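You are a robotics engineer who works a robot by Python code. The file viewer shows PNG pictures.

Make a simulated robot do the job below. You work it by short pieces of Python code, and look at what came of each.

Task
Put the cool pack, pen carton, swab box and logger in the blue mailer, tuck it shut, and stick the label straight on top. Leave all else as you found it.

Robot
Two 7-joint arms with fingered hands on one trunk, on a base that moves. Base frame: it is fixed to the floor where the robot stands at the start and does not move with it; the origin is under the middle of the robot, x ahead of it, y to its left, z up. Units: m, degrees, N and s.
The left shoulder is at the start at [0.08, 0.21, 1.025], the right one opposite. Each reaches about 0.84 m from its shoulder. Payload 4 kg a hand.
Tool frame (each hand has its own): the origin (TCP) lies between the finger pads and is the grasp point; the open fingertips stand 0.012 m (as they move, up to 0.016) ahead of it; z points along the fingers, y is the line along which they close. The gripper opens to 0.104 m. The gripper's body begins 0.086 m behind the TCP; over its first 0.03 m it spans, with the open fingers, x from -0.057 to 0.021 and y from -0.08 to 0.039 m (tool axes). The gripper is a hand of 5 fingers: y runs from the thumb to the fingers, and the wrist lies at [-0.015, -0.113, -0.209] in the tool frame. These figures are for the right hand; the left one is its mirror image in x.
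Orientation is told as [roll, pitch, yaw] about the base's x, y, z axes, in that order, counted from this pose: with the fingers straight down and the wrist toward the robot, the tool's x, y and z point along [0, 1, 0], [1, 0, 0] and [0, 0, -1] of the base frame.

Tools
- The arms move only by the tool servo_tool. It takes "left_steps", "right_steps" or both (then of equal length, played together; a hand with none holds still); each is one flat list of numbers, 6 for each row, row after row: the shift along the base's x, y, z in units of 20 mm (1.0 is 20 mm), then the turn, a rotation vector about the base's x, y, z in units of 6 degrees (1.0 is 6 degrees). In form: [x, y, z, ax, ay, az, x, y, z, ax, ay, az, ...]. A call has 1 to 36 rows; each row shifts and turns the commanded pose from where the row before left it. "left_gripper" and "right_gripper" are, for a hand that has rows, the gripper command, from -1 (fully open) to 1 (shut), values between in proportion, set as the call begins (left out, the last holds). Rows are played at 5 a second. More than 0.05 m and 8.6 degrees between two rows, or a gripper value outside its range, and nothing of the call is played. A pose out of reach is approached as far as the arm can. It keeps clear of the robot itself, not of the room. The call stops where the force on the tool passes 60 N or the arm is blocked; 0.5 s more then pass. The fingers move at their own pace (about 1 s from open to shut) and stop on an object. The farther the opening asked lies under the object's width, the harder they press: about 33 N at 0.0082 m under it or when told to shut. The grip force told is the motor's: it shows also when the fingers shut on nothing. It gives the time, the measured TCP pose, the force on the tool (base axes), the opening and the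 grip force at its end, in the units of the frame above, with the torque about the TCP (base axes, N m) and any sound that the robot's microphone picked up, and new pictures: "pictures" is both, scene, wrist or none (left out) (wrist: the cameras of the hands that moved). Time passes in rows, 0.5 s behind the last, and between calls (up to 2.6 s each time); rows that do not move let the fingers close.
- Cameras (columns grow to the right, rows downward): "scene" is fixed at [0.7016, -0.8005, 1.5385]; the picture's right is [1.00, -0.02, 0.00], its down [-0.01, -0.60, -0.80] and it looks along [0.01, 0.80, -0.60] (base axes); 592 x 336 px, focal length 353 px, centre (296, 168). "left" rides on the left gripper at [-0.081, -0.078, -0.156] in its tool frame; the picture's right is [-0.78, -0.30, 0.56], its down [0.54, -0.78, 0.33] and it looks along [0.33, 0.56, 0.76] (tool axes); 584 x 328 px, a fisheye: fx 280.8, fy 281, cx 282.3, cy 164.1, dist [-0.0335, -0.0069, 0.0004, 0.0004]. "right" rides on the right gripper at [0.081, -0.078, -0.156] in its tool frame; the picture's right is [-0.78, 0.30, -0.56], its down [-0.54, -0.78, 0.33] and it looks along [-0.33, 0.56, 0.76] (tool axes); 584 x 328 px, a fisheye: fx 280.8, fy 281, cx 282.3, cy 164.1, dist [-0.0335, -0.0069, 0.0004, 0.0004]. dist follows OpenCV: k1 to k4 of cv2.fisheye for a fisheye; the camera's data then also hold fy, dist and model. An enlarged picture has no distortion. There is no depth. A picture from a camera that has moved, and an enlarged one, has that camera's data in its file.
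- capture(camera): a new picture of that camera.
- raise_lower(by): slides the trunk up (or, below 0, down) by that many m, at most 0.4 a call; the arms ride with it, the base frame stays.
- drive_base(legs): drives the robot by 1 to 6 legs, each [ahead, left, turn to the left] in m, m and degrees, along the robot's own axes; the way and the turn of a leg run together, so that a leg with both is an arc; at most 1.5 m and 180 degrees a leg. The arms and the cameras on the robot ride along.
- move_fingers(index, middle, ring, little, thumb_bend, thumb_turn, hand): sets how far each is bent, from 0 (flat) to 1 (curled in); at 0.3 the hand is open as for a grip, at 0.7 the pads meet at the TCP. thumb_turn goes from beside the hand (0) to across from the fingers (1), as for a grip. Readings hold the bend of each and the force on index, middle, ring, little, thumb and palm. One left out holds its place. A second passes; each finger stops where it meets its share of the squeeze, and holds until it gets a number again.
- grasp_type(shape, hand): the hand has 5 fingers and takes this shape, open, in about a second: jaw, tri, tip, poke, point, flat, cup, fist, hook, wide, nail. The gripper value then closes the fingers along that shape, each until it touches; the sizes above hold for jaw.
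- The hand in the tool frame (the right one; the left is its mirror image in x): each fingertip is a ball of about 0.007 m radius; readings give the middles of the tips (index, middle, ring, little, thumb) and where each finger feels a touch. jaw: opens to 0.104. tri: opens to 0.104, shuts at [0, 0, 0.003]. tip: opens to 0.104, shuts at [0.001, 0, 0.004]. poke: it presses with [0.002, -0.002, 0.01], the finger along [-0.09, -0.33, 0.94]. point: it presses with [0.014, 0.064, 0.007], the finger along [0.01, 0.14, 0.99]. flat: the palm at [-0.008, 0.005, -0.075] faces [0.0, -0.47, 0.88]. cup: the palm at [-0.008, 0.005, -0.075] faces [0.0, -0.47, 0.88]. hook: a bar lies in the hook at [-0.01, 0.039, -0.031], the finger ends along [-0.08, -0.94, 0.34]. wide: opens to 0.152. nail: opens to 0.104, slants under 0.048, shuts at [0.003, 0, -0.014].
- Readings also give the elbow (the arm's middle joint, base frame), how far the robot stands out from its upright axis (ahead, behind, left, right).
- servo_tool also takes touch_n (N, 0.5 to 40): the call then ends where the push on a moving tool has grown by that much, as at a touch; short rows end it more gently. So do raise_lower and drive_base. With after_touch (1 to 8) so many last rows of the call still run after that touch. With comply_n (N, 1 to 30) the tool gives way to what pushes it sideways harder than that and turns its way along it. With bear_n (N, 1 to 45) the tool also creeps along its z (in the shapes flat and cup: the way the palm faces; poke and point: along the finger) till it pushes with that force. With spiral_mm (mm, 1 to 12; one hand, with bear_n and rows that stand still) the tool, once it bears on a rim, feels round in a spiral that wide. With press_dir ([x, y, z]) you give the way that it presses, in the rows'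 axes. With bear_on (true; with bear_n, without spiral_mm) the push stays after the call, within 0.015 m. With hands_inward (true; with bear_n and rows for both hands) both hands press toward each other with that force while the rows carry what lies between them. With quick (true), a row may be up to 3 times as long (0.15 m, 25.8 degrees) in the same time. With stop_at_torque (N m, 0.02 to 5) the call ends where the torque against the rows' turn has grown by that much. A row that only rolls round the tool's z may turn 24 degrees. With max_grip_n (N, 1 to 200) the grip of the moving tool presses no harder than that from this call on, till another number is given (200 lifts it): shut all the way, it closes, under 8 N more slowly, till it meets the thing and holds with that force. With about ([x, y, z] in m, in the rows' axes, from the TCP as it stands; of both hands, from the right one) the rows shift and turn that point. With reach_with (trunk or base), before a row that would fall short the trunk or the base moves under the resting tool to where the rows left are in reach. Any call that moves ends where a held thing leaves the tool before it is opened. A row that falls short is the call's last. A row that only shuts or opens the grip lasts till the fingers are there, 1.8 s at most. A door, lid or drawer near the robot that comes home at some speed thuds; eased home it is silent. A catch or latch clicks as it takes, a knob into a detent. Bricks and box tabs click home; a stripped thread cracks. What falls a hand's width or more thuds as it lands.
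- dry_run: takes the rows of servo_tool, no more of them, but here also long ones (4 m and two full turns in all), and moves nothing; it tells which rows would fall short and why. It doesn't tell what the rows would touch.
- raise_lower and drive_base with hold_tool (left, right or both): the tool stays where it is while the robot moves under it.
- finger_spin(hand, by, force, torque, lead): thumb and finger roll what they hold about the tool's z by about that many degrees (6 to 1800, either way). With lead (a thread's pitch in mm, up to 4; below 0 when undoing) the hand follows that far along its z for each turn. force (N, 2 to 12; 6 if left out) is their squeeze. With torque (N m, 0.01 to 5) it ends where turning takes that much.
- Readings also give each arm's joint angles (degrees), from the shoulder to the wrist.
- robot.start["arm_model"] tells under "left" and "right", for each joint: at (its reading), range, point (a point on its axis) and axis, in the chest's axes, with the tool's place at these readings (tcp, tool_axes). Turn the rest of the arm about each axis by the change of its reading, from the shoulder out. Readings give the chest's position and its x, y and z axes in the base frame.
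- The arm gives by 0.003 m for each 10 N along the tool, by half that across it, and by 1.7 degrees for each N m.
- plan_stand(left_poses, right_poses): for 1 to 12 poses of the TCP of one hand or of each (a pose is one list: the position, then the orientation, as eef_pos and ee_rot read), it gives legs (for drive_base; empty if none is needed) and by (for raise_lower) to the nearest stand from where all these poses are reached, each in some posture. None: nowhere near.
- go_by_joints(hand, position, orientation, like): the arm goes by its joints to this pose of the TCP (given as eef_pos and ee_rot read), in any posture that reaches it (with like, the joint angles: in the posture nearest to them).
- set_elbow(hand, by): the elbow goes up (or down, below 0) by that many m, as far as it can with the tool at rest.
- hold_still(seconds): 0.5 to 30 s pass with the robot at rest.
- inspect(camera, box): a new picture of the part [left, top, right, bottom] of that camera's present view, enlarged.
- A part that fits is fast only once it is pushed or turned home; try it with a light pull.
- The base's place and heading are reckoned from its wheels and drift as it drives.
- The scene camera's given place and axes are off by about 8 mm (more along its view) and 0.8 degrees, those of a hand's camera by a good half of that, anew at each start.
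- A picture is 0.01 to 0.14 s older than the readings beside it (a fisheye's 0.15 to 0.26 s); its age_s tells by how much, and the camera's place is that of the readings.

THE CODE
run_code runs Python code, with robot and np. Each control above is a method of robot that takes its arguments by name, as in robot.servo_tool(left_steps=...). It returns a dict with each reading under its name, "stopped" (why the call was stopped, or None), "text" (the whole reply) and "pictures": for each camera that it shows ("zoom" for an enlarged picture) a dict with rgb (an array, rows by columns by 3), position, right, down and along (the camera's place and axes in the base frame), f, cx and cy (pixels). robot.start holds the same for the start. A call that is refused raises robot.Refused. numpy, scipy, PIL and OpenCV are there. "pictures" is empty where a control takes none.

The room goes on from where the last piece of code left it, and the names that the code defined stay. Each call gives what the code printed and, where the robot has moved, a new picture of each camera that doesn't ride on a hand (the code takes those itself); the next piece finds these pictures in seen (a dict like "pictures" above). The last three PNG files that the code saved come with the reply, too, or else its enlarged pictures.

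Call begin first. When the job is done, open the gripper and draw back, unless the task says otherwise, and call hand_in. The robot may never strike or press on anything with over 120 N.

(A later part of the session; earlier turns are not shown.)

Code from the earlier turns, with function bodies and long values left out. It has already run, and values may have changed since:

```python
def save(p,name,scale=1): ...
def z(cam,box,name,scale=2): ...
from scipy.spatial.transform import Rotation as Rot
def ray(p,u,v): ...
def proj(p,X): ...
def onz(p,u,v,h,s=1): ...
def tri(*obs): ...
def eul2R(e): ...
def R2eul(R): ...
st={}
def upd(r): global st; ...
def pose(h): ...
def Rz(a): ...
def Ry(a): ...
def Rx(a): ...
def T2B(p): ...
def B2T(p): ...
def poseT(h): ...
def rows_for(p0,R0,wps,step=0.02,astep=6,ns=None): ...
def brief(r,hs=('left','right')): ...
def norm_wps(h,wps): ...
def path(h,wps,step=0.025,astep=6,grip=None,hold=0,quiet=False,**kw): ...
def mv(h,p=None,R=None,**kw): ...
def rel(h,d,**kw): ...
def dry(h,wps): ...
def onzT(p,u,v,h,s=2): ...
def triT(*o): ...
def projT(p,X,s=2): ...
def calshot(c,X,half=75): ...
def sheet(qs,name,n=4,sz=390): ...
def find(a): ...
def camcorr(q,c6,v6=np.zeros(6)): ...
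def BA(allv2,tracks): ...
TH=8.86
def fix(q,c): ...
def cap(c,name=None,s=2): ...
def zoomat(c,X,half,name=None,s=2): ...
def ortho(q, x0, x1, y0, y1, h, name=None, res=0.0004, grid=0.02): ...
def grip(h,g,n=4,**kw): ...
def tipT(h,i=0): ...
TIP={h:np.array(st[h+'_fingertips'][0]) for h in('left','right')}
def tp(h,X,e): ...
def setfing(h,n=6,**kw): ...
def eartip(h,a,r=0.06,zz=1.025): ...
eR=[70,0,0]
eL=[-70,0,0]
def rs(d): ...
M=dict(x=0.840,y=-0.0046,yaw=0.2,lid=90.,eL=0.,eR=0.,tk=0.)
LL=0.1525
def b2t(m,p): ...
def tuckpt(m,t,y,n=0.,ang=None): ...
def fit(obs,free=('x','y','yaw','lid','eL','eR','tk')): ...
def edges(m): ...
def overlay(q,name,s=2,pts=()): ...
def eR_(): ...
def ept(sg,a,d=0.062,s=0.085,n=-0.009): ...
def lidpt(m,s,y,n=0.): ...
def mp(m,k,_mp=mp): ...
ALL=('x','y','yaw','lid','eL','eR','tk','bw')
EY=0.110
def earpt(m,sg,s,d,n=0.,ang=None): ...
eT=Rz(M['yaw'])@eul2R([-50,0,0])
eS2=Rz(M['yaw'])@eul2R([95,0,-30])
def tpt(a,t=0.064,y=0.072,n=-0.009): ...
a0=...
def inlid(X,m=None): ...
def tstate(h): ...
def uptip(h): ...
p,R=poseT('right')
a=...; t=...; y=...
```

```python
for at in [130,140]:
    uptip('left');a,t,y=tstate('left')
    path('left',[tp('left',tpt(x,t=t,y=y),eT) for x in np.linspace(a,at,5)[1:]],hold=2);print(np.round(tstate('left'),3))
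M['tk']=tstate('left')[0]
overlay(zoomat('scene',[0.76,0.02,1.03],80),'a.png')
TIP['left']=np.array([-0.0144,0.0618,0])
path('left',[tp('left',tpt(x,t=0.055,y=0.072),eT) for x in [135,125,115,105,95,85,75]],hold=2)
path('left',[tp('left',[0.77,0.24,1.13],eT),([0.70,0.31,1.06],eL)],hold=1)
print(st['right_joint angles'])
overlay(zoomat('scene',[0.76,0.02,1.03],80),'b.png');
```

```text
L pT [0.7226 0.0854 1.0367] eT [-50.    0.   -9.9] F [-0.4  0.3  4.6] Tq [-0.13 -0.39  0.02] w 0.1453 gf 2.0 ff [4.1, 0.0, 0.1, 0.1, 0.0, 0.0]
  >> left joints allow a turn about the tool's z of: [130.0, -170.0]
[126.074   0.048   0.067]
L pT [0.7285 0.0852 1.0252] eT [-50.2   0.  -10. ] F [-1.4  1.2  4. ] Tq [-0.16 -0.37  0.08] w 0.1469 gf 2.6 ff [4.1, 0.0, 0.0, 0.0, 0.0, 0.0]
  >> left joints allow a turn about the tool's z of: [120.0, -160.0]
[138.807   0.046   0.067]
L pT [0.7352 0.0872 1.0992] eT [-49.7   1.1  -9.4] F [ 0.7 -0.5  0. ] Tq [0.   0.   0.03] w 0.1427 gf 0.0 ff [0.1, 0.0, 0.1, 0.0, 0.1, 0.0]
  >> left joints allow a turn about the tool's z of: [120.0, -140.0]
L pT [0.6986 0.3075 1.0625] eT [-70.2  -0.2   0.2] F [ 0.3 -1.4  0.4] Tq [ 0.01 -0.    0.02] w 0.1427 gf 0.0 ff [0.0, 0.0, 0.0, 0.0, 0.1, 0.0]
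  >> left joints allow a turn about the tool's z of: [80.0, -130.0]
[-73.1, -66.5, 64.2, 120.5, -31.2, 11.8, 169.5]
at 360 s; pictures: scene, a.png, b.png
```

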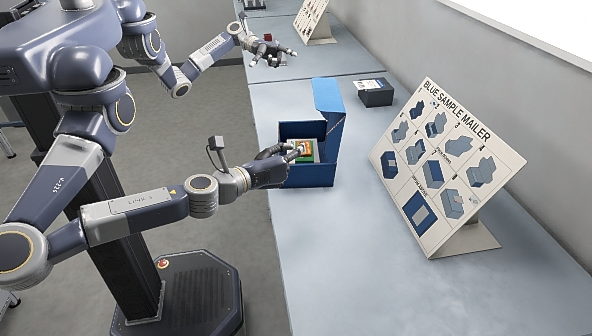

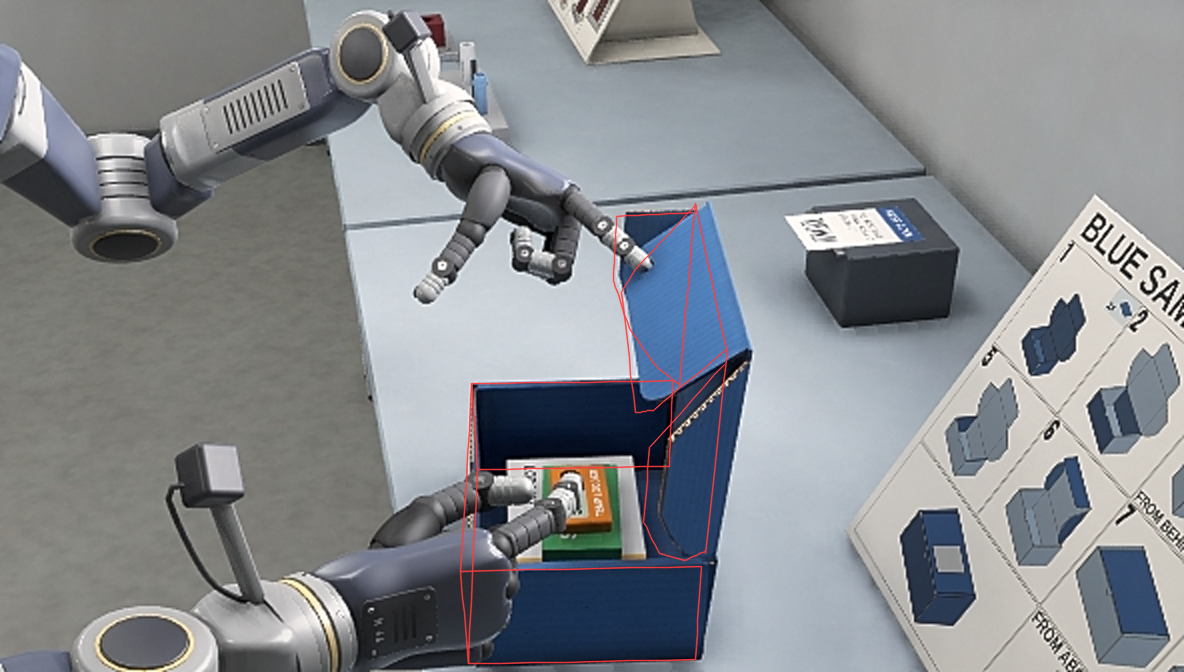

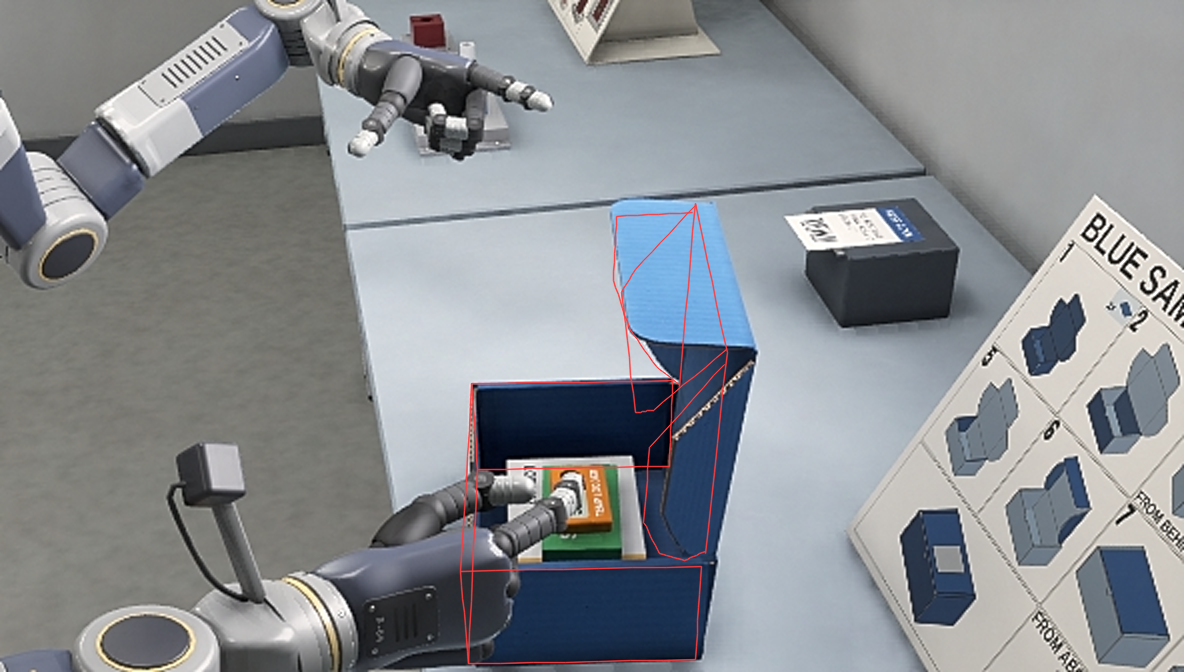

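```python
print(st['left_joint angles'],st['trunk travel left (down, up)'])
r=upd(robot.raise_lower(by=0.22)); brief(r)
like=st['left_joint angles']
def goj(h,p,e,like):
    R=Rz(TH)@(np.array(e) if np.shape(e)==(3,3) else eul2R(e))
    r=upd(robot.go_by_joints(hand=h,position=[float(x) for x in T2B(p)],orientation=[float(x) for x in R2eul(R)],like=[float(x) for x in like]));brief(r,[h]);print(st[h+'_joint angles'],B2T(st[h+'_elbow']));return r
goj('right',[0.68,-0.34,1.28],eR,like)
```

```text
[75.3, 45.2, -45.9, 81.1, 103.7, -83.7, 12.8] [-0.587, 0.253]
L pT [0.7001 0.3071 1.2808] eT [-70.2  -0.2   0.2] F [-1.  -1.   0.8] Tq [-0.03  0.02 -0.02] w 0.1427 gf 0.1 ff [0.1, 0.0, 0.0, 0.0, 0.0, 0.1]
R pT [ 0.6469 -0.1932  1.2666] eT [ 80.   -0.5 -19. ] F [0.  0.7 0.6] Tq [-0.01  0.    0.  ] w 0.0234 gf 0.0 ff [0.0, 0.0, 0.0, 0.0, 0.0, 0.0]
Traceback (most recent call last):
  File "code57", line 8, in <module>
    goj('right',[0.68,-0.34,1.28],eR,like)
    ~~~^^^^^^^^^^^^^^^^^^^^^^^^^^^^^^^^^^^
  File "code57", line 7, in goj
    r=upd(robot.go_by_joints(hand=h,position=[float(x) for x in T2B(p)],orientation=[float(x) for x in R2eul(R)],like=[float(x) for x in like]));brief(r,[h]);print(st[h+'_joint angles'],B2T(st[h+'_elbow']));return r
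          ~~~~~~~~~~~~~~~~~~^^^^^^^^^^^^^^^^^^^^^^^^^^^^^^^^^^^^^^^^^^^^^^^^^^^^^^^^^^^^^^^^^^^^^^^^^^^^^^^^^^^^^^^^^^^^^^^^^^^^^^^^^^^^^^^^^^^
Refused: it found no way there; nothing moved
at 363 s; pictures: scene
```

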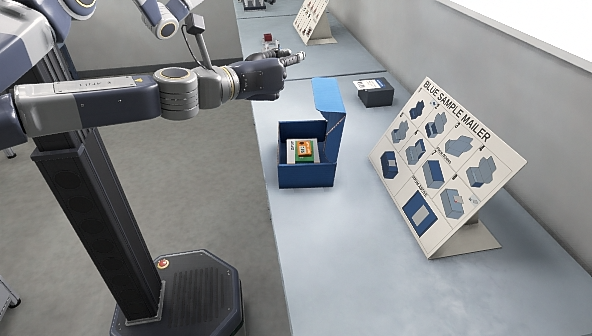

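```python
AM=robot.start['arm_model']
def fk(h,q):
    a=AM[h];R=np.eye(3);t=np.zeros(3);pts=[]
    for i in range(7):
        p=np.array(a['point'][i]);ax=np.array(a['axis'][i]);Ri=Rot.from_rotvec(ax/np.linalg.norm(ax)*np.radians(q[i]-a['at'][i])).as_matrix()
        pts.append(R@p+t); t=R@(p-Ri@p)+t; R=R@Ri
    C=np.array(st['chest axes']).T;c=np.array(st['chest position'])
    w=lambda x:B2T(C@x+c)
    return w(R@np.array(a['tcp'])+t),Rz(-TH)@C@R@np.array(a['tool_axes']).T,np.array([w(p) for p in pts])
q0=st['right_joint angles'];p,R,pts=fk('right',q0);print(q0,p,R2eul(R),pts[3],B2T(st['right_elbow']))
for q in ([-73,-15,80,115,-31,12,160],[-73,-15,90,115,-31,12,150],[80,15,-63,115,120,-12,0],[80,25,-63,110,110,-50,0],[75,45,-46,81,104,-84,13]):
    p,R,pts=fk('right',q);print(q,p,np.round(R2eul(R)),pts[3],pts[5])
```

```text
[-73.3, -66.7, 64.4, 120.6, -31.9, 11.7, 170.4] [ 0.6467 -0.193   1.2685] [ 79.9024  -0.6752 -18.8952] [ 0.2005 -0.4799  1.3203] [ 0.1994 -0.481   1.3186]
[-73, -15, 80, 115, -31, 12, 160] [ 0.7121 -0.2268  1.4082] [124.  -4. -40.] [ 0.255  -0.2895  1.1422] [ 0.527  -0.2867  1.2703]
[-73, -15, 90, 115, -31, 12, 150] [ 0.7081 -0.2926  1.422 ] [120. -13. -54.] [ 0.2557 -0.2862  1.1413] [ 0.5186 -0.3268  1.2812]
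[80, 15, -63, 115, 120, -12, 0] [ 0.72   -0.2768  1.4548] [121. -14. -51.] [ 0.2918 -0.2887  1.1389] [ 0.5366 -0.3243  1.3098]
[80, 25, -63, 110, 110, -50, 0] [ 0.6841 -0.1647  1.3747] [ 86. -30.  -9.] [ 0.3005 -0.3376  1.1553] [ 0.5527 -0.3555  1.3181]
[75, 45, -46, 81, 104, -84, 13] [ 0.6989 -0.3177  1.2816] [71.  0.  1.] [ 0.3362 -0.4168  1.2091] [ 0.5875 -0.5212  1.3369]
at 363 s; pictures: none, as the robot has not moved
```

```python
def gojq(h,q):
    p,R,_=fk(h,q)
    try: goj(h,p,R,q); return True
    except robot.Refused as e: print('refused',q,e); return False
for q in ([-73,-18,90,112,-31,12,150],[80,20,-63,110,120,-25,0],[75,45,-46,81,104,-84,13]):
    if not gojq('right',q): break
```

```text
refused [-73, -18, 90, 112, -31, 12, 150] it found no way there; nothing moved
at 363 s; pictures: scene
```

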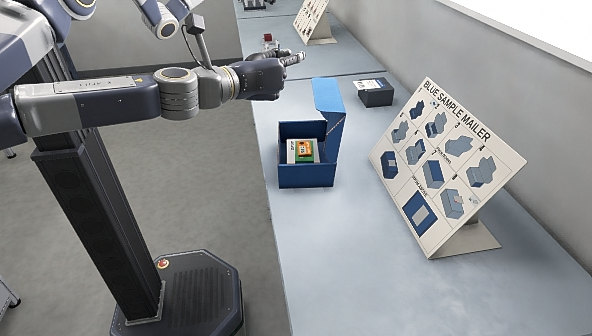

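```python
r=upd(robot.set_elbow(hand='right',by=-0.1));brief(r,['right']);print(st['right_joint angles'],B2T(st['right_elbow']))
mv('right',[0.70,-0.24,1.32],[95,0,-35],hold=1);print(st['right_joint angles'],B2T(st['right_elbow']))
try: goj('right',[0.68,-0.34,1.28],eR,like)
except robot.Refused as e: print(e)
```

```text
R pT [ 0.6483 -0.1915  1.267 ] eT [ 80.   -0.5 -19. ] F [ 0.  -1.   0.5] Tq [ 0.01 -0.02  0.  ] w 0.0234 gf 0.0 ff [0.1, 0.0, 0.0, 0.1, 0.1, 0.1]
  >> right hand out of reach, approached as far as the arm can: row 1
[-73.1, -66.7, 64.3, 120.7, -31.9, 11.7, 170.4] [ 0.2001 -0.4822  1.3227]
R pT [ 0.6988 -0.2419  1.32  ] eT [ 94.6   0.1 -35.2] F [ 0.2 -0.3  0.4] Tq [ 0.01 -0.03  0.02] w 0.0234 gf 0.0 ff [0.0, 0.0, 0.1, 0.1, 0.0, 0.0]
  >> right joints allow a turn about the tool's z of: [10.0, -120.0]
[-71.8, -53.9, 70.7, 119.4, -22.8, 1.4, 165.5] [ 0.205  -0.4448  1.2622]
it found no way there; nothing moved
at 365 s; pictures: scene
```

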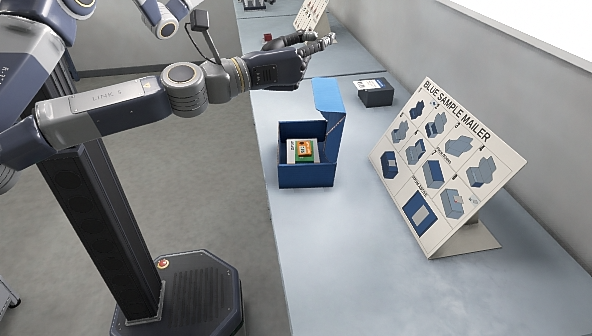

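```python
for q in ([-70,-22,85,112,-20,5,150],[-70,-22,85,112,120,-8,10],[80,22,-65,110,120,-25,0],[75,45,-46,81,104,-84,13]):
    p,R,pts=fk('right',q);print('->',q,p,np.round(R2eul(R)))
    if not gojq('right',q): break
```

```text
-> [-70, -22, 85, 112, -20, 5, 150] [ 0.7281 -0.3239  1.3765] [117.  -2. -53.]
R pT [ 0.7297 -0.3228  1.3761] eT [116.8  -1.7 -53.6] F [0.7 0.7 0.1] Tq [ 0.02  0.02 -0.01] w 0.0234 gf 0.0 ff [0.0, 0.1, 0.0, 0.1, 0.0, 0.1]
[-77.9, -47.4, 73.8, 112.2, 86.9, 25.6, 59.6] [ 0.2322 -0.4356  1.2332]
-> [-70, -22, 85, 112, 120, -8, 10] [ 0.7314 -0.3058  1.3657] [114.  -1. -49.]
R pT [ 0.7312 -0.3057  1.3657] eT [113.8  -0.7 -49. ] F [ 0.5 -0.5  1.1] Tq [0.01 0.01 0.01] w 0.0234 gf 0.1 ff [0.0, 0.0, 0.1, 0.0, 0.0, 0.0]
[-77.9, -47.4, 74.0, 112.2, 83.7, 20.1, 62.9] [ 0.233  -0.4342  1.2314]
-> [80, 22, -65, 110, 120, -25, 0] [ 0.727  -0.2292  1.4274] [110. -21. -36.]
refused [80, 22, -65, 110, 120, -25, 0] it found no way there; nothing moved
at 369 s; pictures: scene
```

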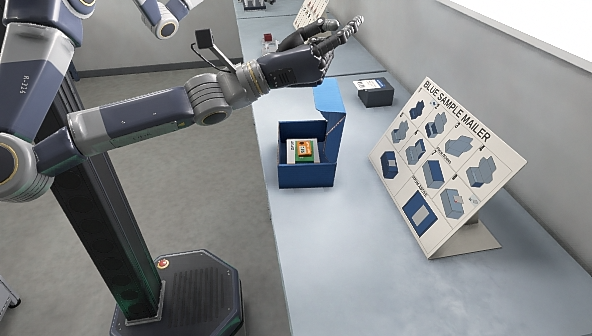

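```python
r=upd(robot.set_elbow(hand='right',by=-0.15));brief(r,['right']);print(st['right_joint angles'],B2T(st['right_elbow']))
for tgt in [([0.76,-0.22,1.33],[100,0,-35],[50,25,-35,95,110,-30,10]),([0.68,-0.34,1.28],eR,like),([0.80,-0.25,1.30],[70,0,-10],[40,50,-30,70,100,-60,10])]:
    try: goj('right',*tgt);
    except robot.Refused as e: print(e); continue
    if st['right_joint angles'][1]>0: break
```

```text
R pT [ 0.731  -0.3061  1.3657] eT [113.8  -0.9 -49. ] F [-0.5  0.2  0.9] Tq [0.01 0.05 0.  ] w 0.0234 gf 0.0 ff [0.0, 0.0, 0.0, 0.0, 0.0, 0.1]
  >> right hand out of reach, approached as far as the arm can: row 1
[-71.1, -27.6, 82.5, 112.3, -15.9, 4.5, 149.7] [ 0.2326 -0.3451  1.1663]
R pT [ 0.7604 -0.2196  1.3297] eT [100.    0.3 -35.1] F [-0.3 -0.1 -0.1] Tq [-0.01 -0.01  0.01] w 0.0234 gf 0.0 ff [0.1, 0.0, 0.0, 0.0, 0.0, 0.1]
[63.5, 8.2, -44.2, 110.4, 73.1, -37.2, 40.0] [ 0.2961 -0.2517  1.1324]
at 377 s; pictures: scene
```

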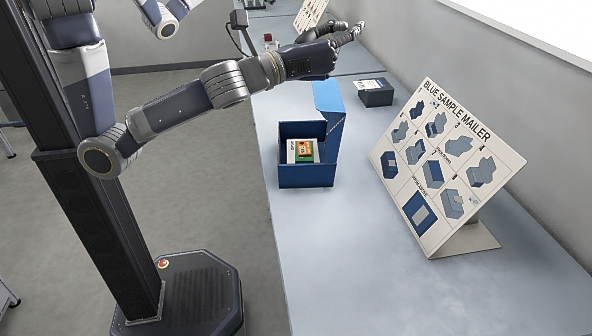

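```python
goj('right',[0.68,-0.34,1.28],eR,like)
setfing('right',index=0.28,thumb_bend=0,thumb_turn=1);setfing('left',index=0.28)
r=upd(robot.raise_lower(by=-0.22)); brief(r)
qL=zoomat('left',[0.76,0.0,0.99],90,'a.png');qR=zoomat('right',[0.76,0.0,0.99],90,'b.png');qS=zoomat('scene',[0.8,-0.05,1.02],85,'c.png')
```

```text
R pT [ 0.6788 -0.3409  1.2798] eT [70.2 -0.1 -0.1] F [ 0.1 -0.3  0.4] Tq [ 0.02 -0.01  0.01] w 0.0234 gf 0.1 ff [0.0, 0.0, 0.1, 0.0, 0.0, 0.0]
[92.2, 67.7, -83.1, 81.1, 138.4, -65.9, -1.9] [ 0.266  -0.4938  1.3138]
right [[0.0055, 0.0612, 0.0022], [-0.0097, -0.0068, -0.0569], [-0.0249, -0.0109, -0.0613], [-0.0375, -0.0096, -0.0669], [0.003, -0.0768, -0.0059]] [0.28, 1.0, 1.0, 1.0, 0.04, 0.94]
left [[-0.0058, 0.0589, 0.0032], [0.0099, -0.0069, -0.0568], [0.025, -0.0105, -0.0621], [0.0371, -0.0101, -0.0666], [-0.0019, -0.0792, -0.007]] [0.29, 1.0, 1.0, 1.0, 0.03, 0.95]
L pT [0.6993 0.3072 1.0633] eT [-70.2  -0.2   0.2] F [ 0.5 -0.3 -0.2] Tq [-0.03  0.    0.02] w 0.1236 gf 0.0 ff [0.0, 0.0, 0.0, 0.0, 0.0, 0.1]
R pT [ 0.678  -0.3403  1.0614] eT [70.2 -0.1 -0.1] F [-0.8 -0.1 -0.8] Tq [ 0.03 -0.   -0.01] w 0.1236 gf 0.0 ff [0.0, 0.0, 0.1, 0.0, 0.1, 0.0]
at 391 s; pictures: scene, a.png, b.png, c.png
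```

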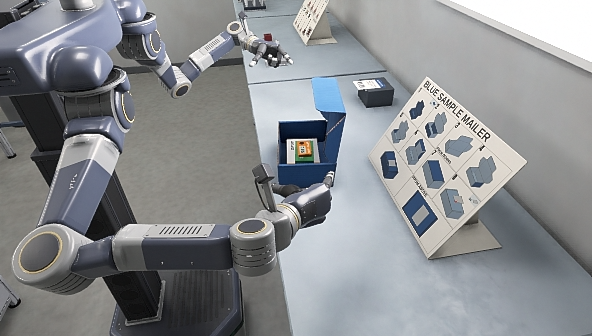

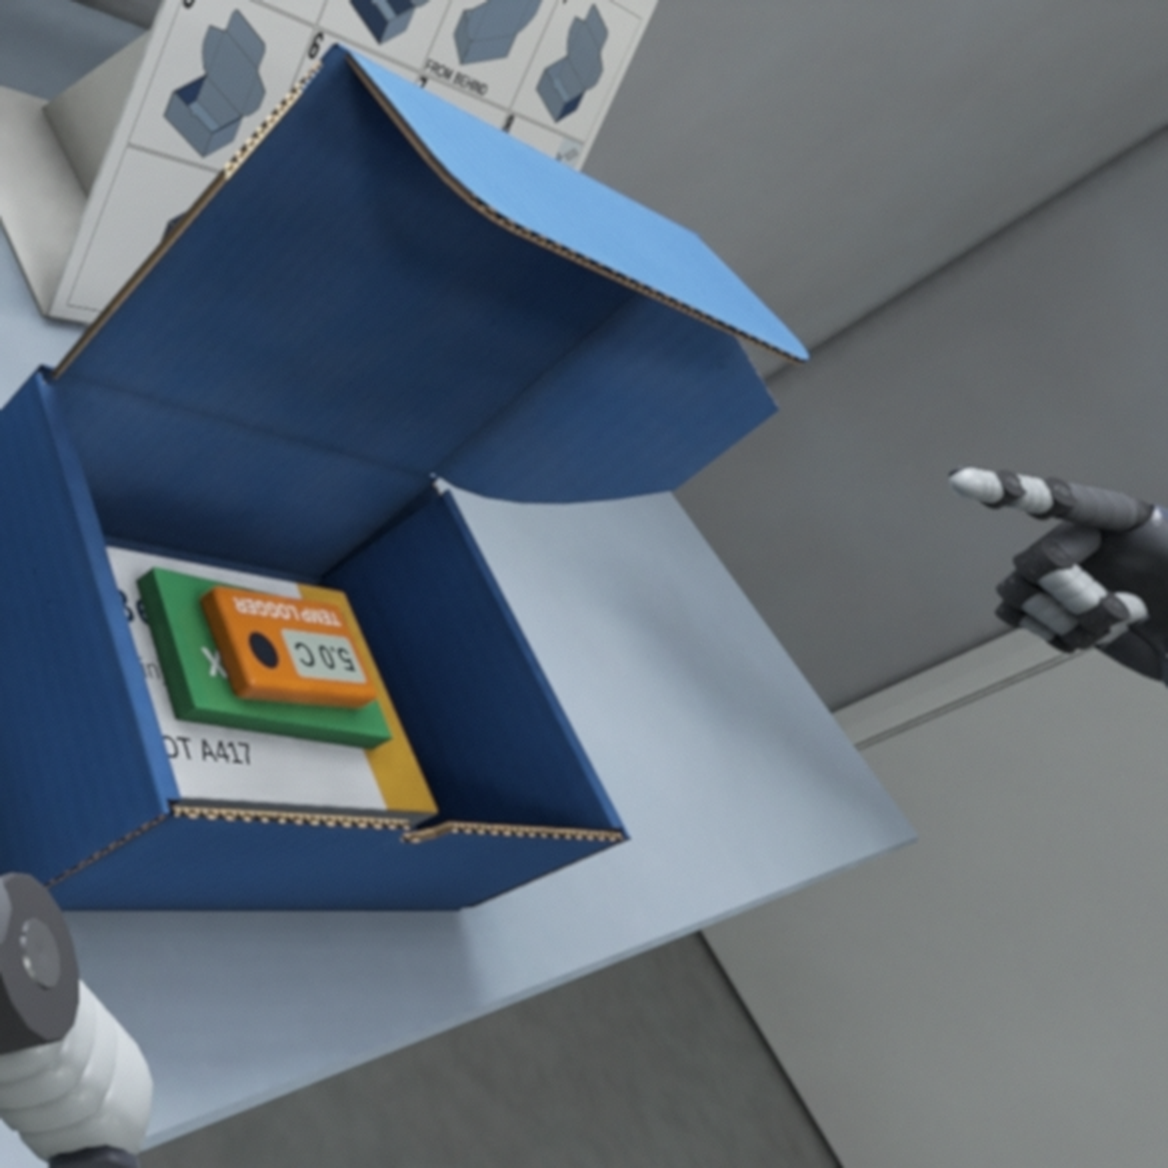

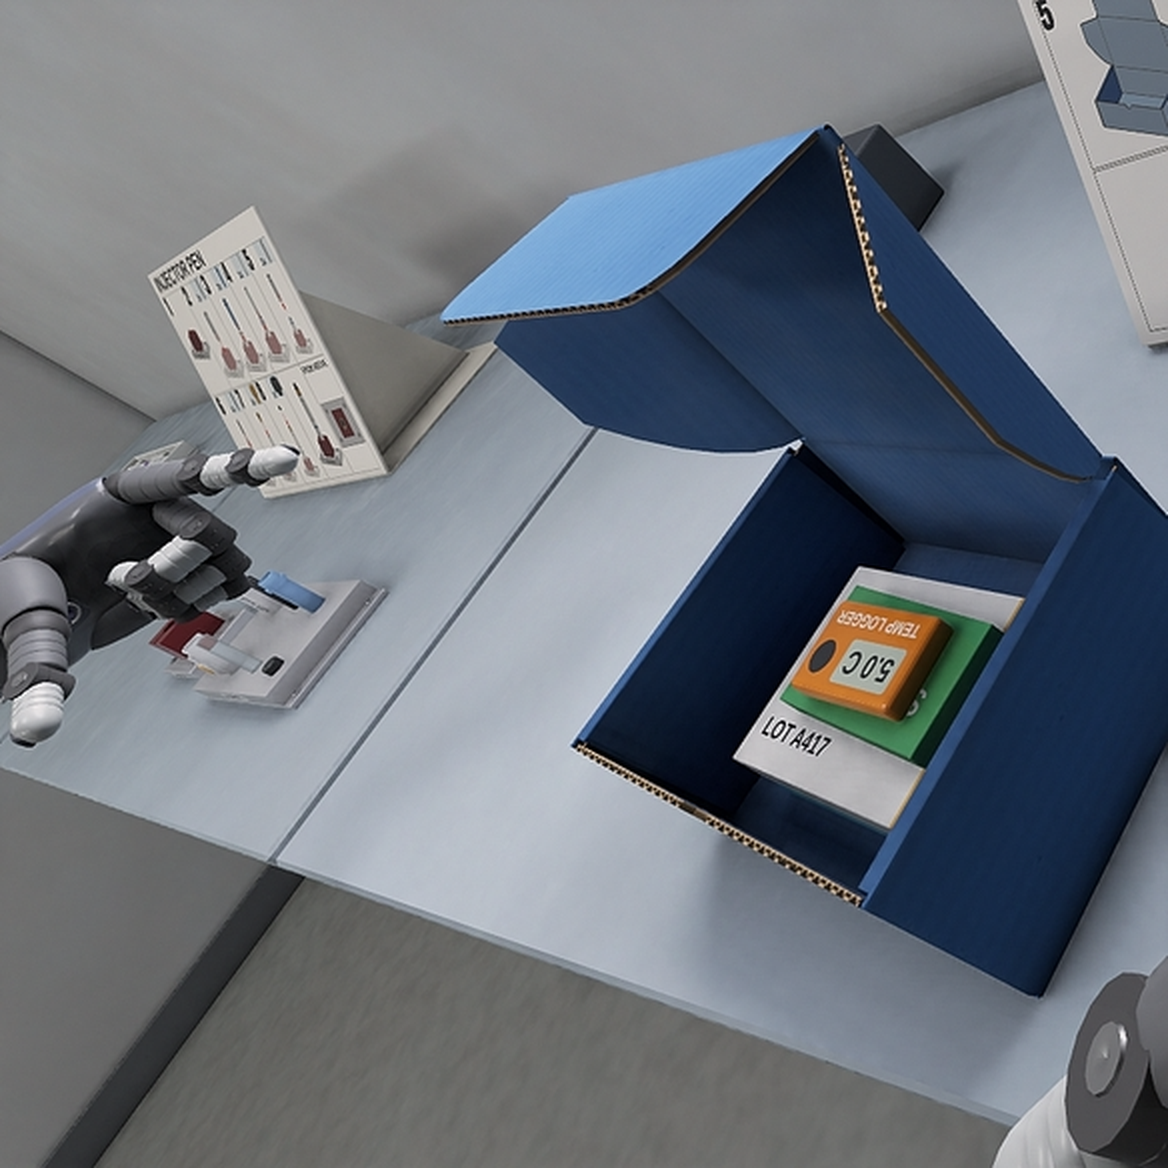

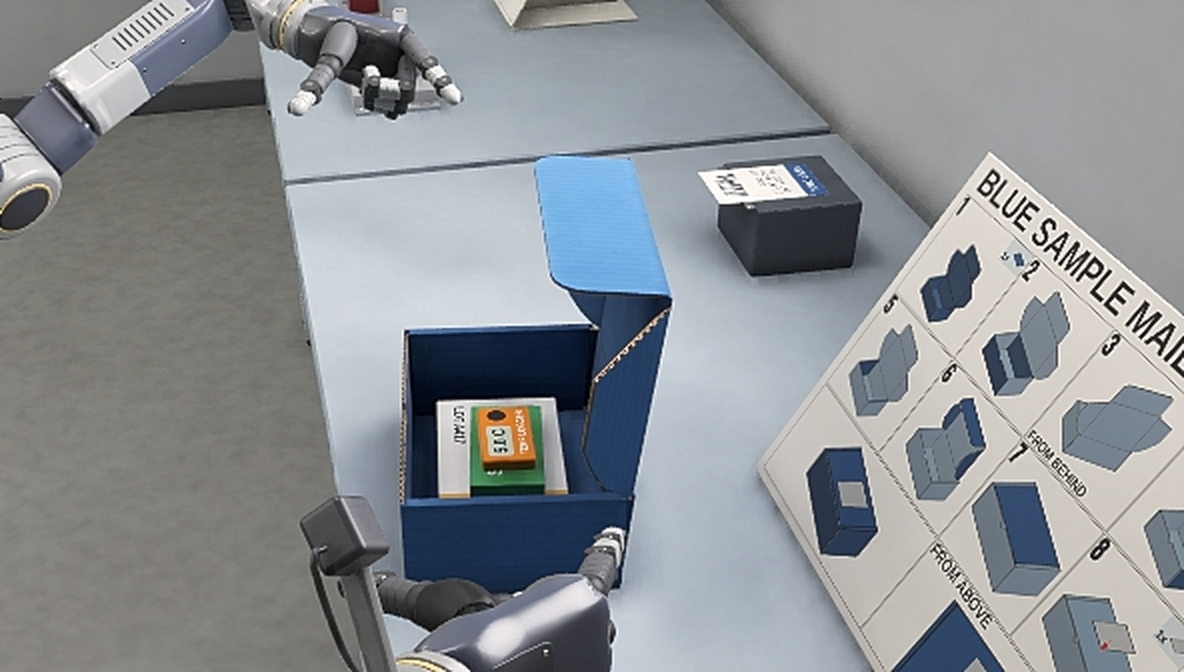

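```python
M['tk']=90
fit([(qL,dict(FLtop=(168,813),FRtop=(630,838),BLtop=(38,375),BRtop=(448,490),lidTL=(337,45),lidTR=(694,233),earLtip=(226,175),earRtip=(778,408),earRtip2=(672,492),hL=(58,378),hR=(436,475))),
     (qR,dict(FLtop=(573,746),FRtop=(864,908),FRbot=(1040,996),BLtop=(790,449),lidTR=(826,126),lidTL=(570,197),earLtip=(495,340),earLtip2=(585,425),earRtip=(881,311),earRtip2=(1000,445),hL=(803,441))),
     (qS,dict(tkL=(536,166),tkR=(551,274)))],ALL)
def path2(wl,wr,step=0.02,astep=6,hold=0,quiet=False,**kw):
    wl=norm_wps('left',wl);wr=norm_wps('right',wr)
    _,nl=rows_for(*poseT('left'),wl,step,astep);_,nr=rows_for(*poseT('right'),wr,step,astep)
    ns=[max(a,b) for a,b in zip(nl,nr)]
    rl=rows_for(*poseT('left'),wl,ns=ns)[0]+[np.zeros(6)]*hold;rr=rows_for(*poseT('right'),wr,ns=ns)[0]+[np.zeros(6)]*hold
    for i in range(0,len(rl),36):
        r=upd(robot.servo_tool(left_steps=[float(x) for x in np.concatenate(rl[i:i+36])],right_steps=[float(x) for x in np.concatenate(rr[i:i+36])],**kw))
        if r.get('stopped') or 'out of reach' in r['text']: break
    if not quiet or r.get('stopped'): brief(r)
    return r
def estate(h):
    s,y,n=inlid(tipT(h));u=abs(y)-EY;r=np.hypot(u,n);return np.round([np.degrees(np.arctan2(n,u)+np.arcsin(.009/r)),np.sqrt(r*r-.009**2),s],4)
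eLL=Rz(M['yaw'])@eul2R([-78,0,0]);eRR=Rz(M['yaw'])@eul2R([78,0,0])
uptip('left');uptip('right')
def both(angs,d=0.06,s=0.088,**kw): return path2([tp('left',ept(1,a,d,s),eLL) for a in angs],[tp('right',ept(-1,a,d,s),eRR) for a in angs],**kw)
path2([tp('left',ept(1,25,0.12,0.09),eLL),tp('left',ept(1,28,0.06,0.088),eLL)],[tp('right',ept(-1,25,0.12,0.09),eRR),tp('right',ept(-1,28,0.06,0.088),eRR)],hold=1)
both(np.linspace(28,70,9)[1:],hold=2);print(estate('left'),estate('right'))
M['eL'],M['eR']=estate('left')[0],estate('right')[0]
overlay(zoomat('scene',[0.76,0.0,1.02],80),'b.png');overlay(cap('right'),'c.png');overlay(cap('left'),'a.png')
```

```text
{'x': 0.8243, 'y': -0.0103, 'yaw': -8.2, 'lid': 96.9, 'eL': 45.6, 'eR': 43.1, 'tk': 91.5, 'bw': 6.1} rms mm 1.11
L pT [0.786  0.1674 1.021 ] eT [-77.7   0.   -8.6] F [-0.5  0.2 -0.4] Tq [0.01 0.04 0.04] w 0.1236 gf 0.1 ff [0.1, 0.0, 0.0, 0.0, 0.0, 0.1]
R pT [ 0.7385 -0.1696  1.0195] eT [77.9  0.  -8.3] F [-0.1 -0.4 -1. ] Tq [ 0.03  0.02 -0.01] w 0.1237 gf 0.0 ff [0.1, 0.0, 0.0, 0.1, 0.0, 0.1]
  >> left joints allow a turn about the tool's z of: [70.0, -120.0] | right joints allow a turn about the tool's z of: [50.0, -130.0]
L pT [0.7515 0.1443 1.024 ] eT [-78.1   0.1  -8. ] F [ 0.6  0.1 -0.6] Tq [-0.07 -0.03  0.04] w 0.1266 gf 0.7 ff [0.9, 0.1, 0.1, 0.0, 0.0, 0.1]
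R pT [ 0.7081 -0.1383  1.0236] eT [77.9  0.1 -8.4] F [ 0.6 -0.7 -1.2] Tq [ 0.    0.02 -0.13] w 0.1243 gf 1.0 ff [1.5, 0.1, 0.0, 0.0, 0.1, 0.0]
  >> left joints allow a turn about the tool's z of: [90.0, -130.0] | right joints allow a turn about the tool's z of: [40.0, -170.0]
[67.2495  0.0567  0.088 ] [67.1419  0.0594  0.0872]
at 397 s; pictures: scene, b.png, c.png, a.png
```

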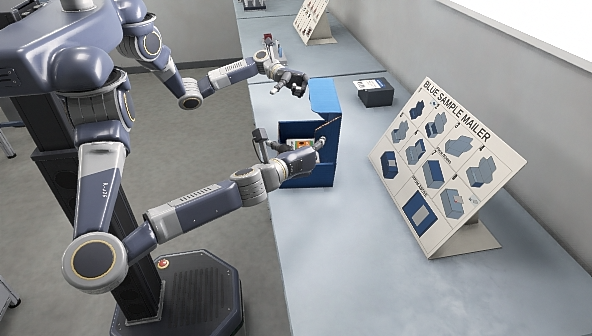

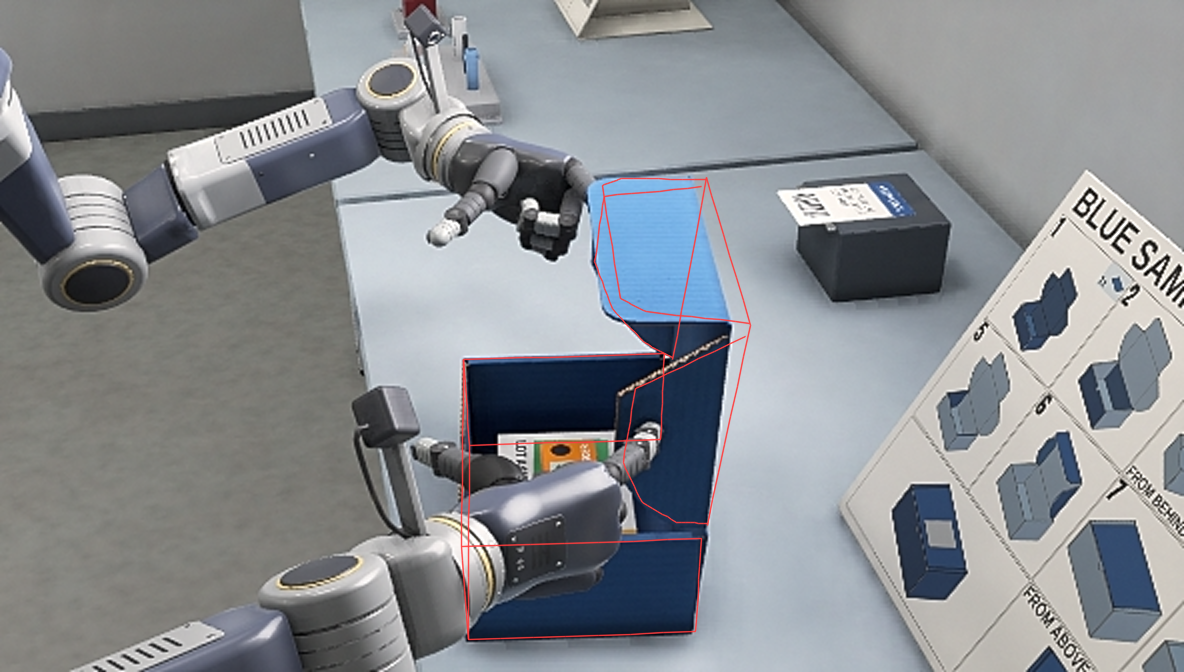

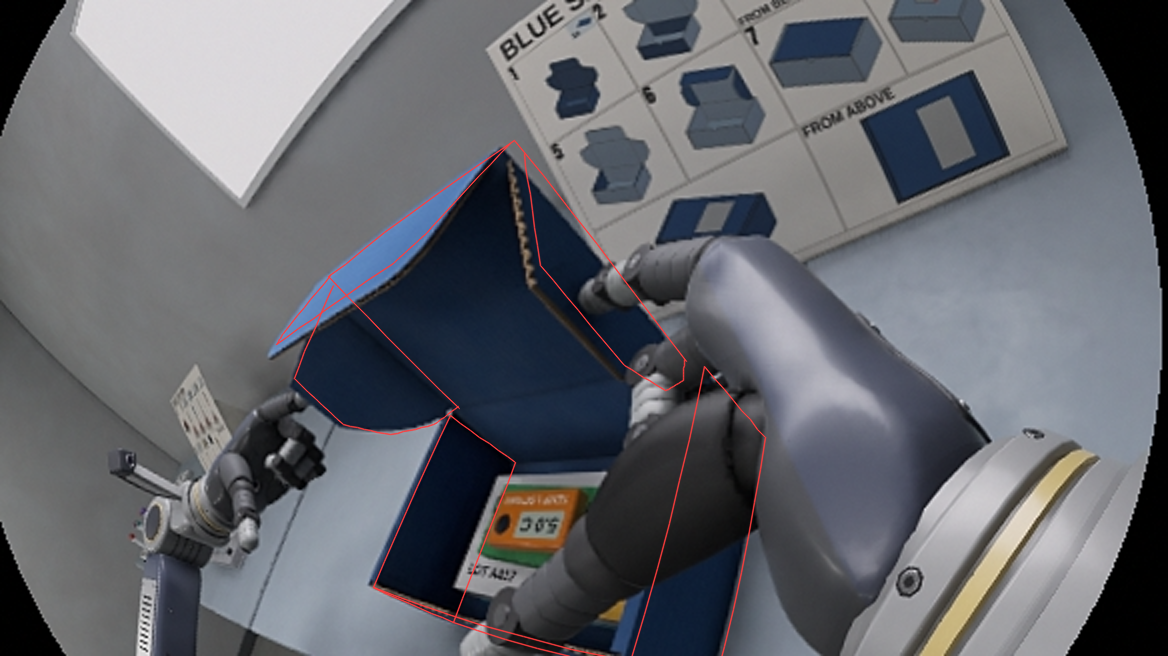

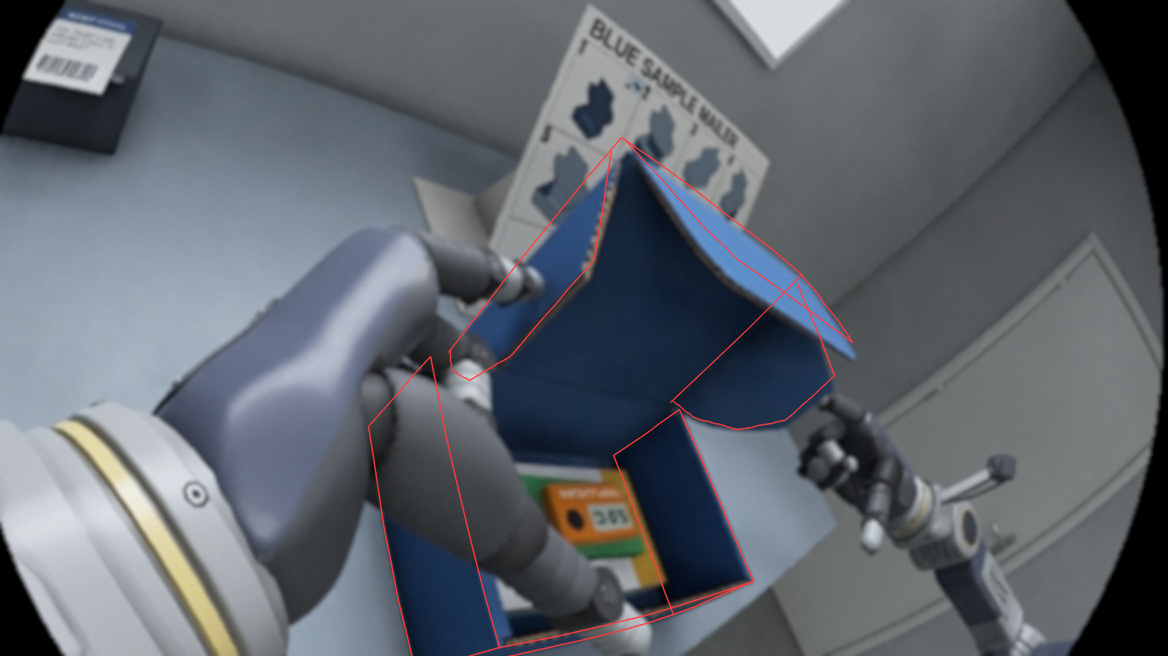

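```python
M['lid']=92.5
def both_to(at,n=5,hold=2,dd=0.):
    uptip('left');uptip('right');l=estate('left');r_=estate('right')
    r=path2([tp('left',ept(1,a,l[1]+dd*(i+1)/n,l[2]),eLL) for i,a in enumerate(np.linspace(l[0],at,n+1)[1:])],[tp('right',ept(-1,a,r_[1]+dd*(i+1)/n,r_[2]),eRR) for i,a in enumerate(np.linspace(r_[0],at,n+1)[1:])],hold=hold)
    print(estate('left'),estate('right'));M['eL'],M['eR']=estate('left')[0],estate('right')[0];return r
both_to(95);both_to(118)
overlay(zoomat('scene',[0.76,0.0,1.02],80),'b.png');overlay(cap('right'),'c.png');overlay(cap('left'),'a.png')
```

```text
L pT [0.738  0.1203 1.0257] eT [-78.1   0.1  -7.9] F [1.8 1.9 0. ] Tq [0.01 0.02 0.14] w 0.1238 gf 1.3 ff [1.9, 0.0, 0.0, 0.0, 0.0, 0.0]
R pT [ 0.7011 -0.1099  1.026 ] eT [77.9  0.1 -8.5] F [-0.4 -1.2  0. ] Tq [-0.01  0.04 -0.13] w 0.1207 gf 1.3 ff [1.8, 0.0, 0.0, 0.1, 0.0, 0.0]
  >> left joints allow a turn about the tool's z of: [90.0, -140.0] | right joints allow a turn about the tool's z of: [30.0, -180.0]
[95.5047  0.0534  0.0946] [96.307   0.0587  0.0941]
L pT [0.7363 0.0988 1.0265] eT [-77.8  -0.2  -8.7] F [0.4 1.3 0.1] Tq [-0.03 -0.03  0.09] w 0.1238 gf 0.3 ff [1.2, 0.0, 0.0, 0.1, 0.1, 0.1]
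R pT [ 0.7077 -0.0871  1.025 ] eT [78.   0.1 -8.1] F [-0.5 -0.6 -0.3] Tq [-0.01 -0.01 -0.07] w 0.121 gf 0.4 ff [1.4, 0.0, 0.0, 0.0, 0.0, 0.0]
  >> left joints allow a turn about the tool's z of: [100.0, -140.0] | right joints allow a turn about the tool's z of: [30.0, -180.0]
[117.5539   0.0551   0.0918] [118.9164   0.0595   0.0911]
at 401 s; pictures: scene, b.png, c.png, a.png
```

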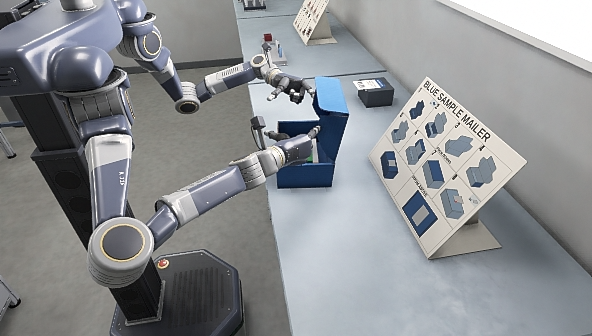

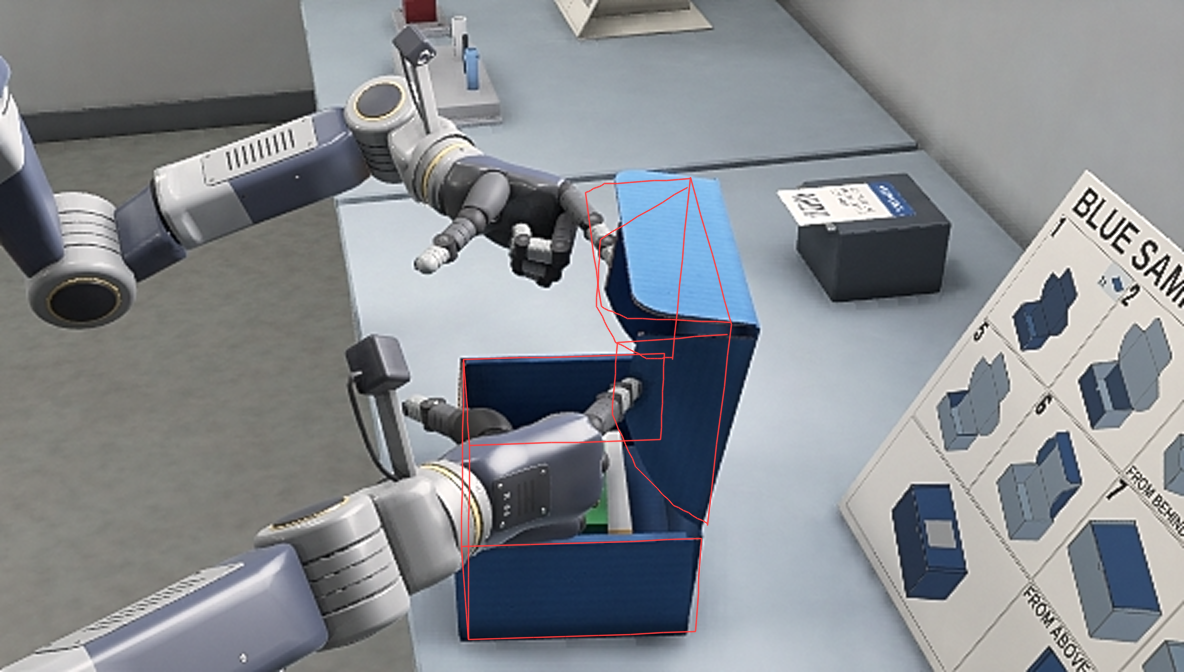

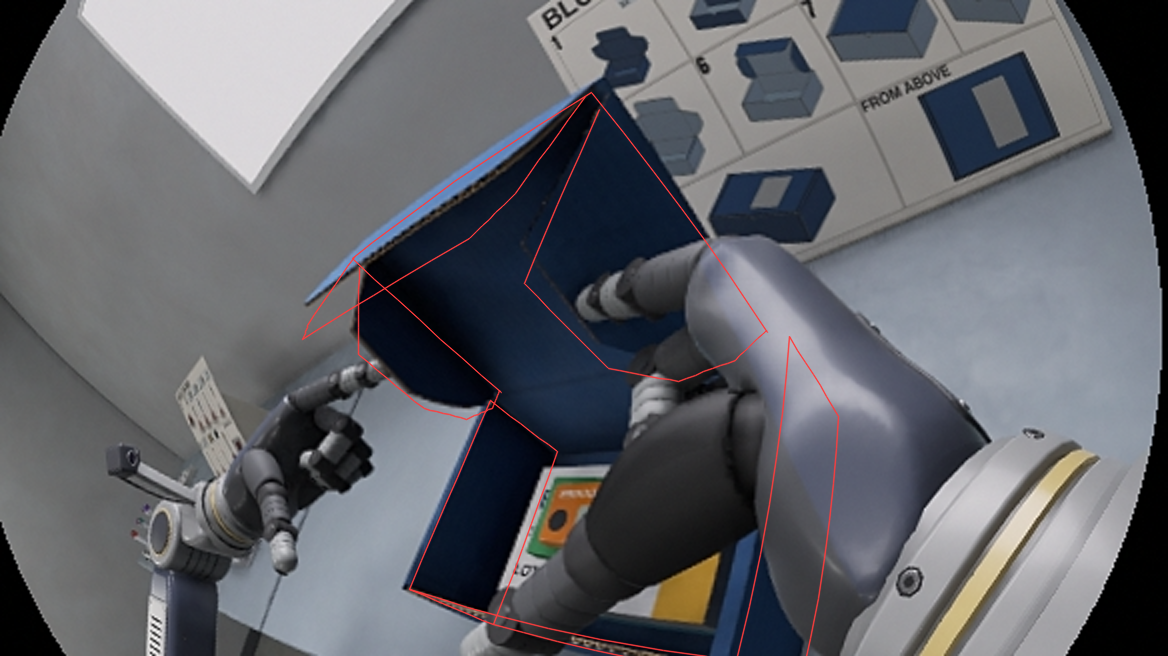

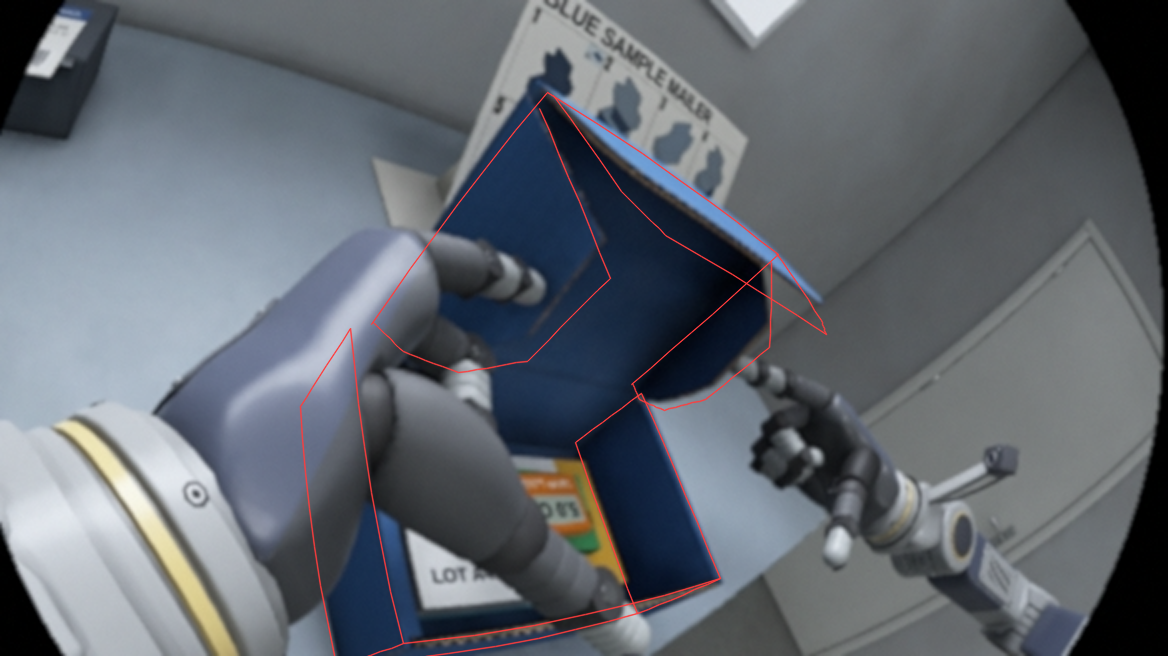

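```python
M['lid']=99
print(estate('left'),estate('right'))
both_to(75,dd=-0.008);both_to(50,n=3,hold=0)
path2([([0.72,0.28,1.05],eL)],[([0.69,-0.31,1.05],eR)],hold=2)
qL=zoomat('left',[0.77,0.0,0.99],90,'a.png');qR=zoomat('right',[0.77,0.0,0.99],90,'b.png');qS=zoomat('scene',[0.8,-0.05,1.02],85,'c.png')
```

```text
[113.4197   0.0648   0.0852] [114.9022   0.069    0.0841]
L pT [0.7533 0.1379 1.0218] eT [-77.9   0.1  -8. ] F [ 0.4 -0.5 -0.9] Tq [-0.01 -0.05 -0.02] w 0.1245 gf 0.0 ff [0.1, 0.0, 0.1, 0.0, 0.1, 0.0]
R pT [ 0.7114 -0.135   1.0238] eT [78.   0.1 -8. ] F [-0.6 -0.2  0. ] Tq [-0.02  0.02 -0.03] w 0.1239 gf 0.0 ff [0.0, 0.0, 0.0, 0.0, 0.0, 0.0]
  >> left joints allow a turn about the tool's z of: [90.0, -130.0] | right joints allow a turn about the tool's z of: [40.0, -170.0]
[74.4728  0.0556  0.0851] [72.532   0.0591  0.0863]
L pT [0.7707 0.1548 1.0203] eT [-77.9   0.1  -8.7] F [ 0.   0.2 -0.3] Tq [ 0.01 -0.01 -0.01] w 0.1249 gf 0.0 ff [0.0, 0.1, 0.1, 0.0, 0.0, 0.0]
R pT [ 0.7218 -0.1548  1.0212] eT [77.9 -0.3 -8.5] F [-0.6  0.8  0.3] Tq [ 0.02  0.01 -0.01] w 0.1239 gf 0.0 ff [0.0, 0.0, 0.0, 0.0, 0.1, 0.1]
  >> left joints allow a turn about the tool's z of: [80.0, -120.0] | right joints allow a turn about the tool's z of: [50.0, -160.0]
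[50.1155  0.0543  0.0856] [50.4953  0.0598  0.0862]
L pT [0.7179 0.2796 1.0506] eT [-70.4  -0.2   0. ] F [-0.5  0.9 -0.1] Tq [-0.    0.04 -0.01] w 0.1249 gf 0.0 ff [0.1, 0.1, 0.1, 0.1, 0.1, 0.1]
R pT [ 0.6893 -0.309   1.05  ] eT [70.3 -0.1  0.2] F [ 0.8 -0.3  0.4] Tq [-0.02  0.02  0.  ] w 0.124 gf 0.1 ff [0.0, 0.0, 0.1, 0.0, 0.0, 0.1]
  >> left joints allow a turn about the tool's z of: [80.0, -130.0] | right joints allow a turn about the tool's z of: [70.0, -90.0]
at 406 s; pictures: scene, a.png, b.png, c.png
```

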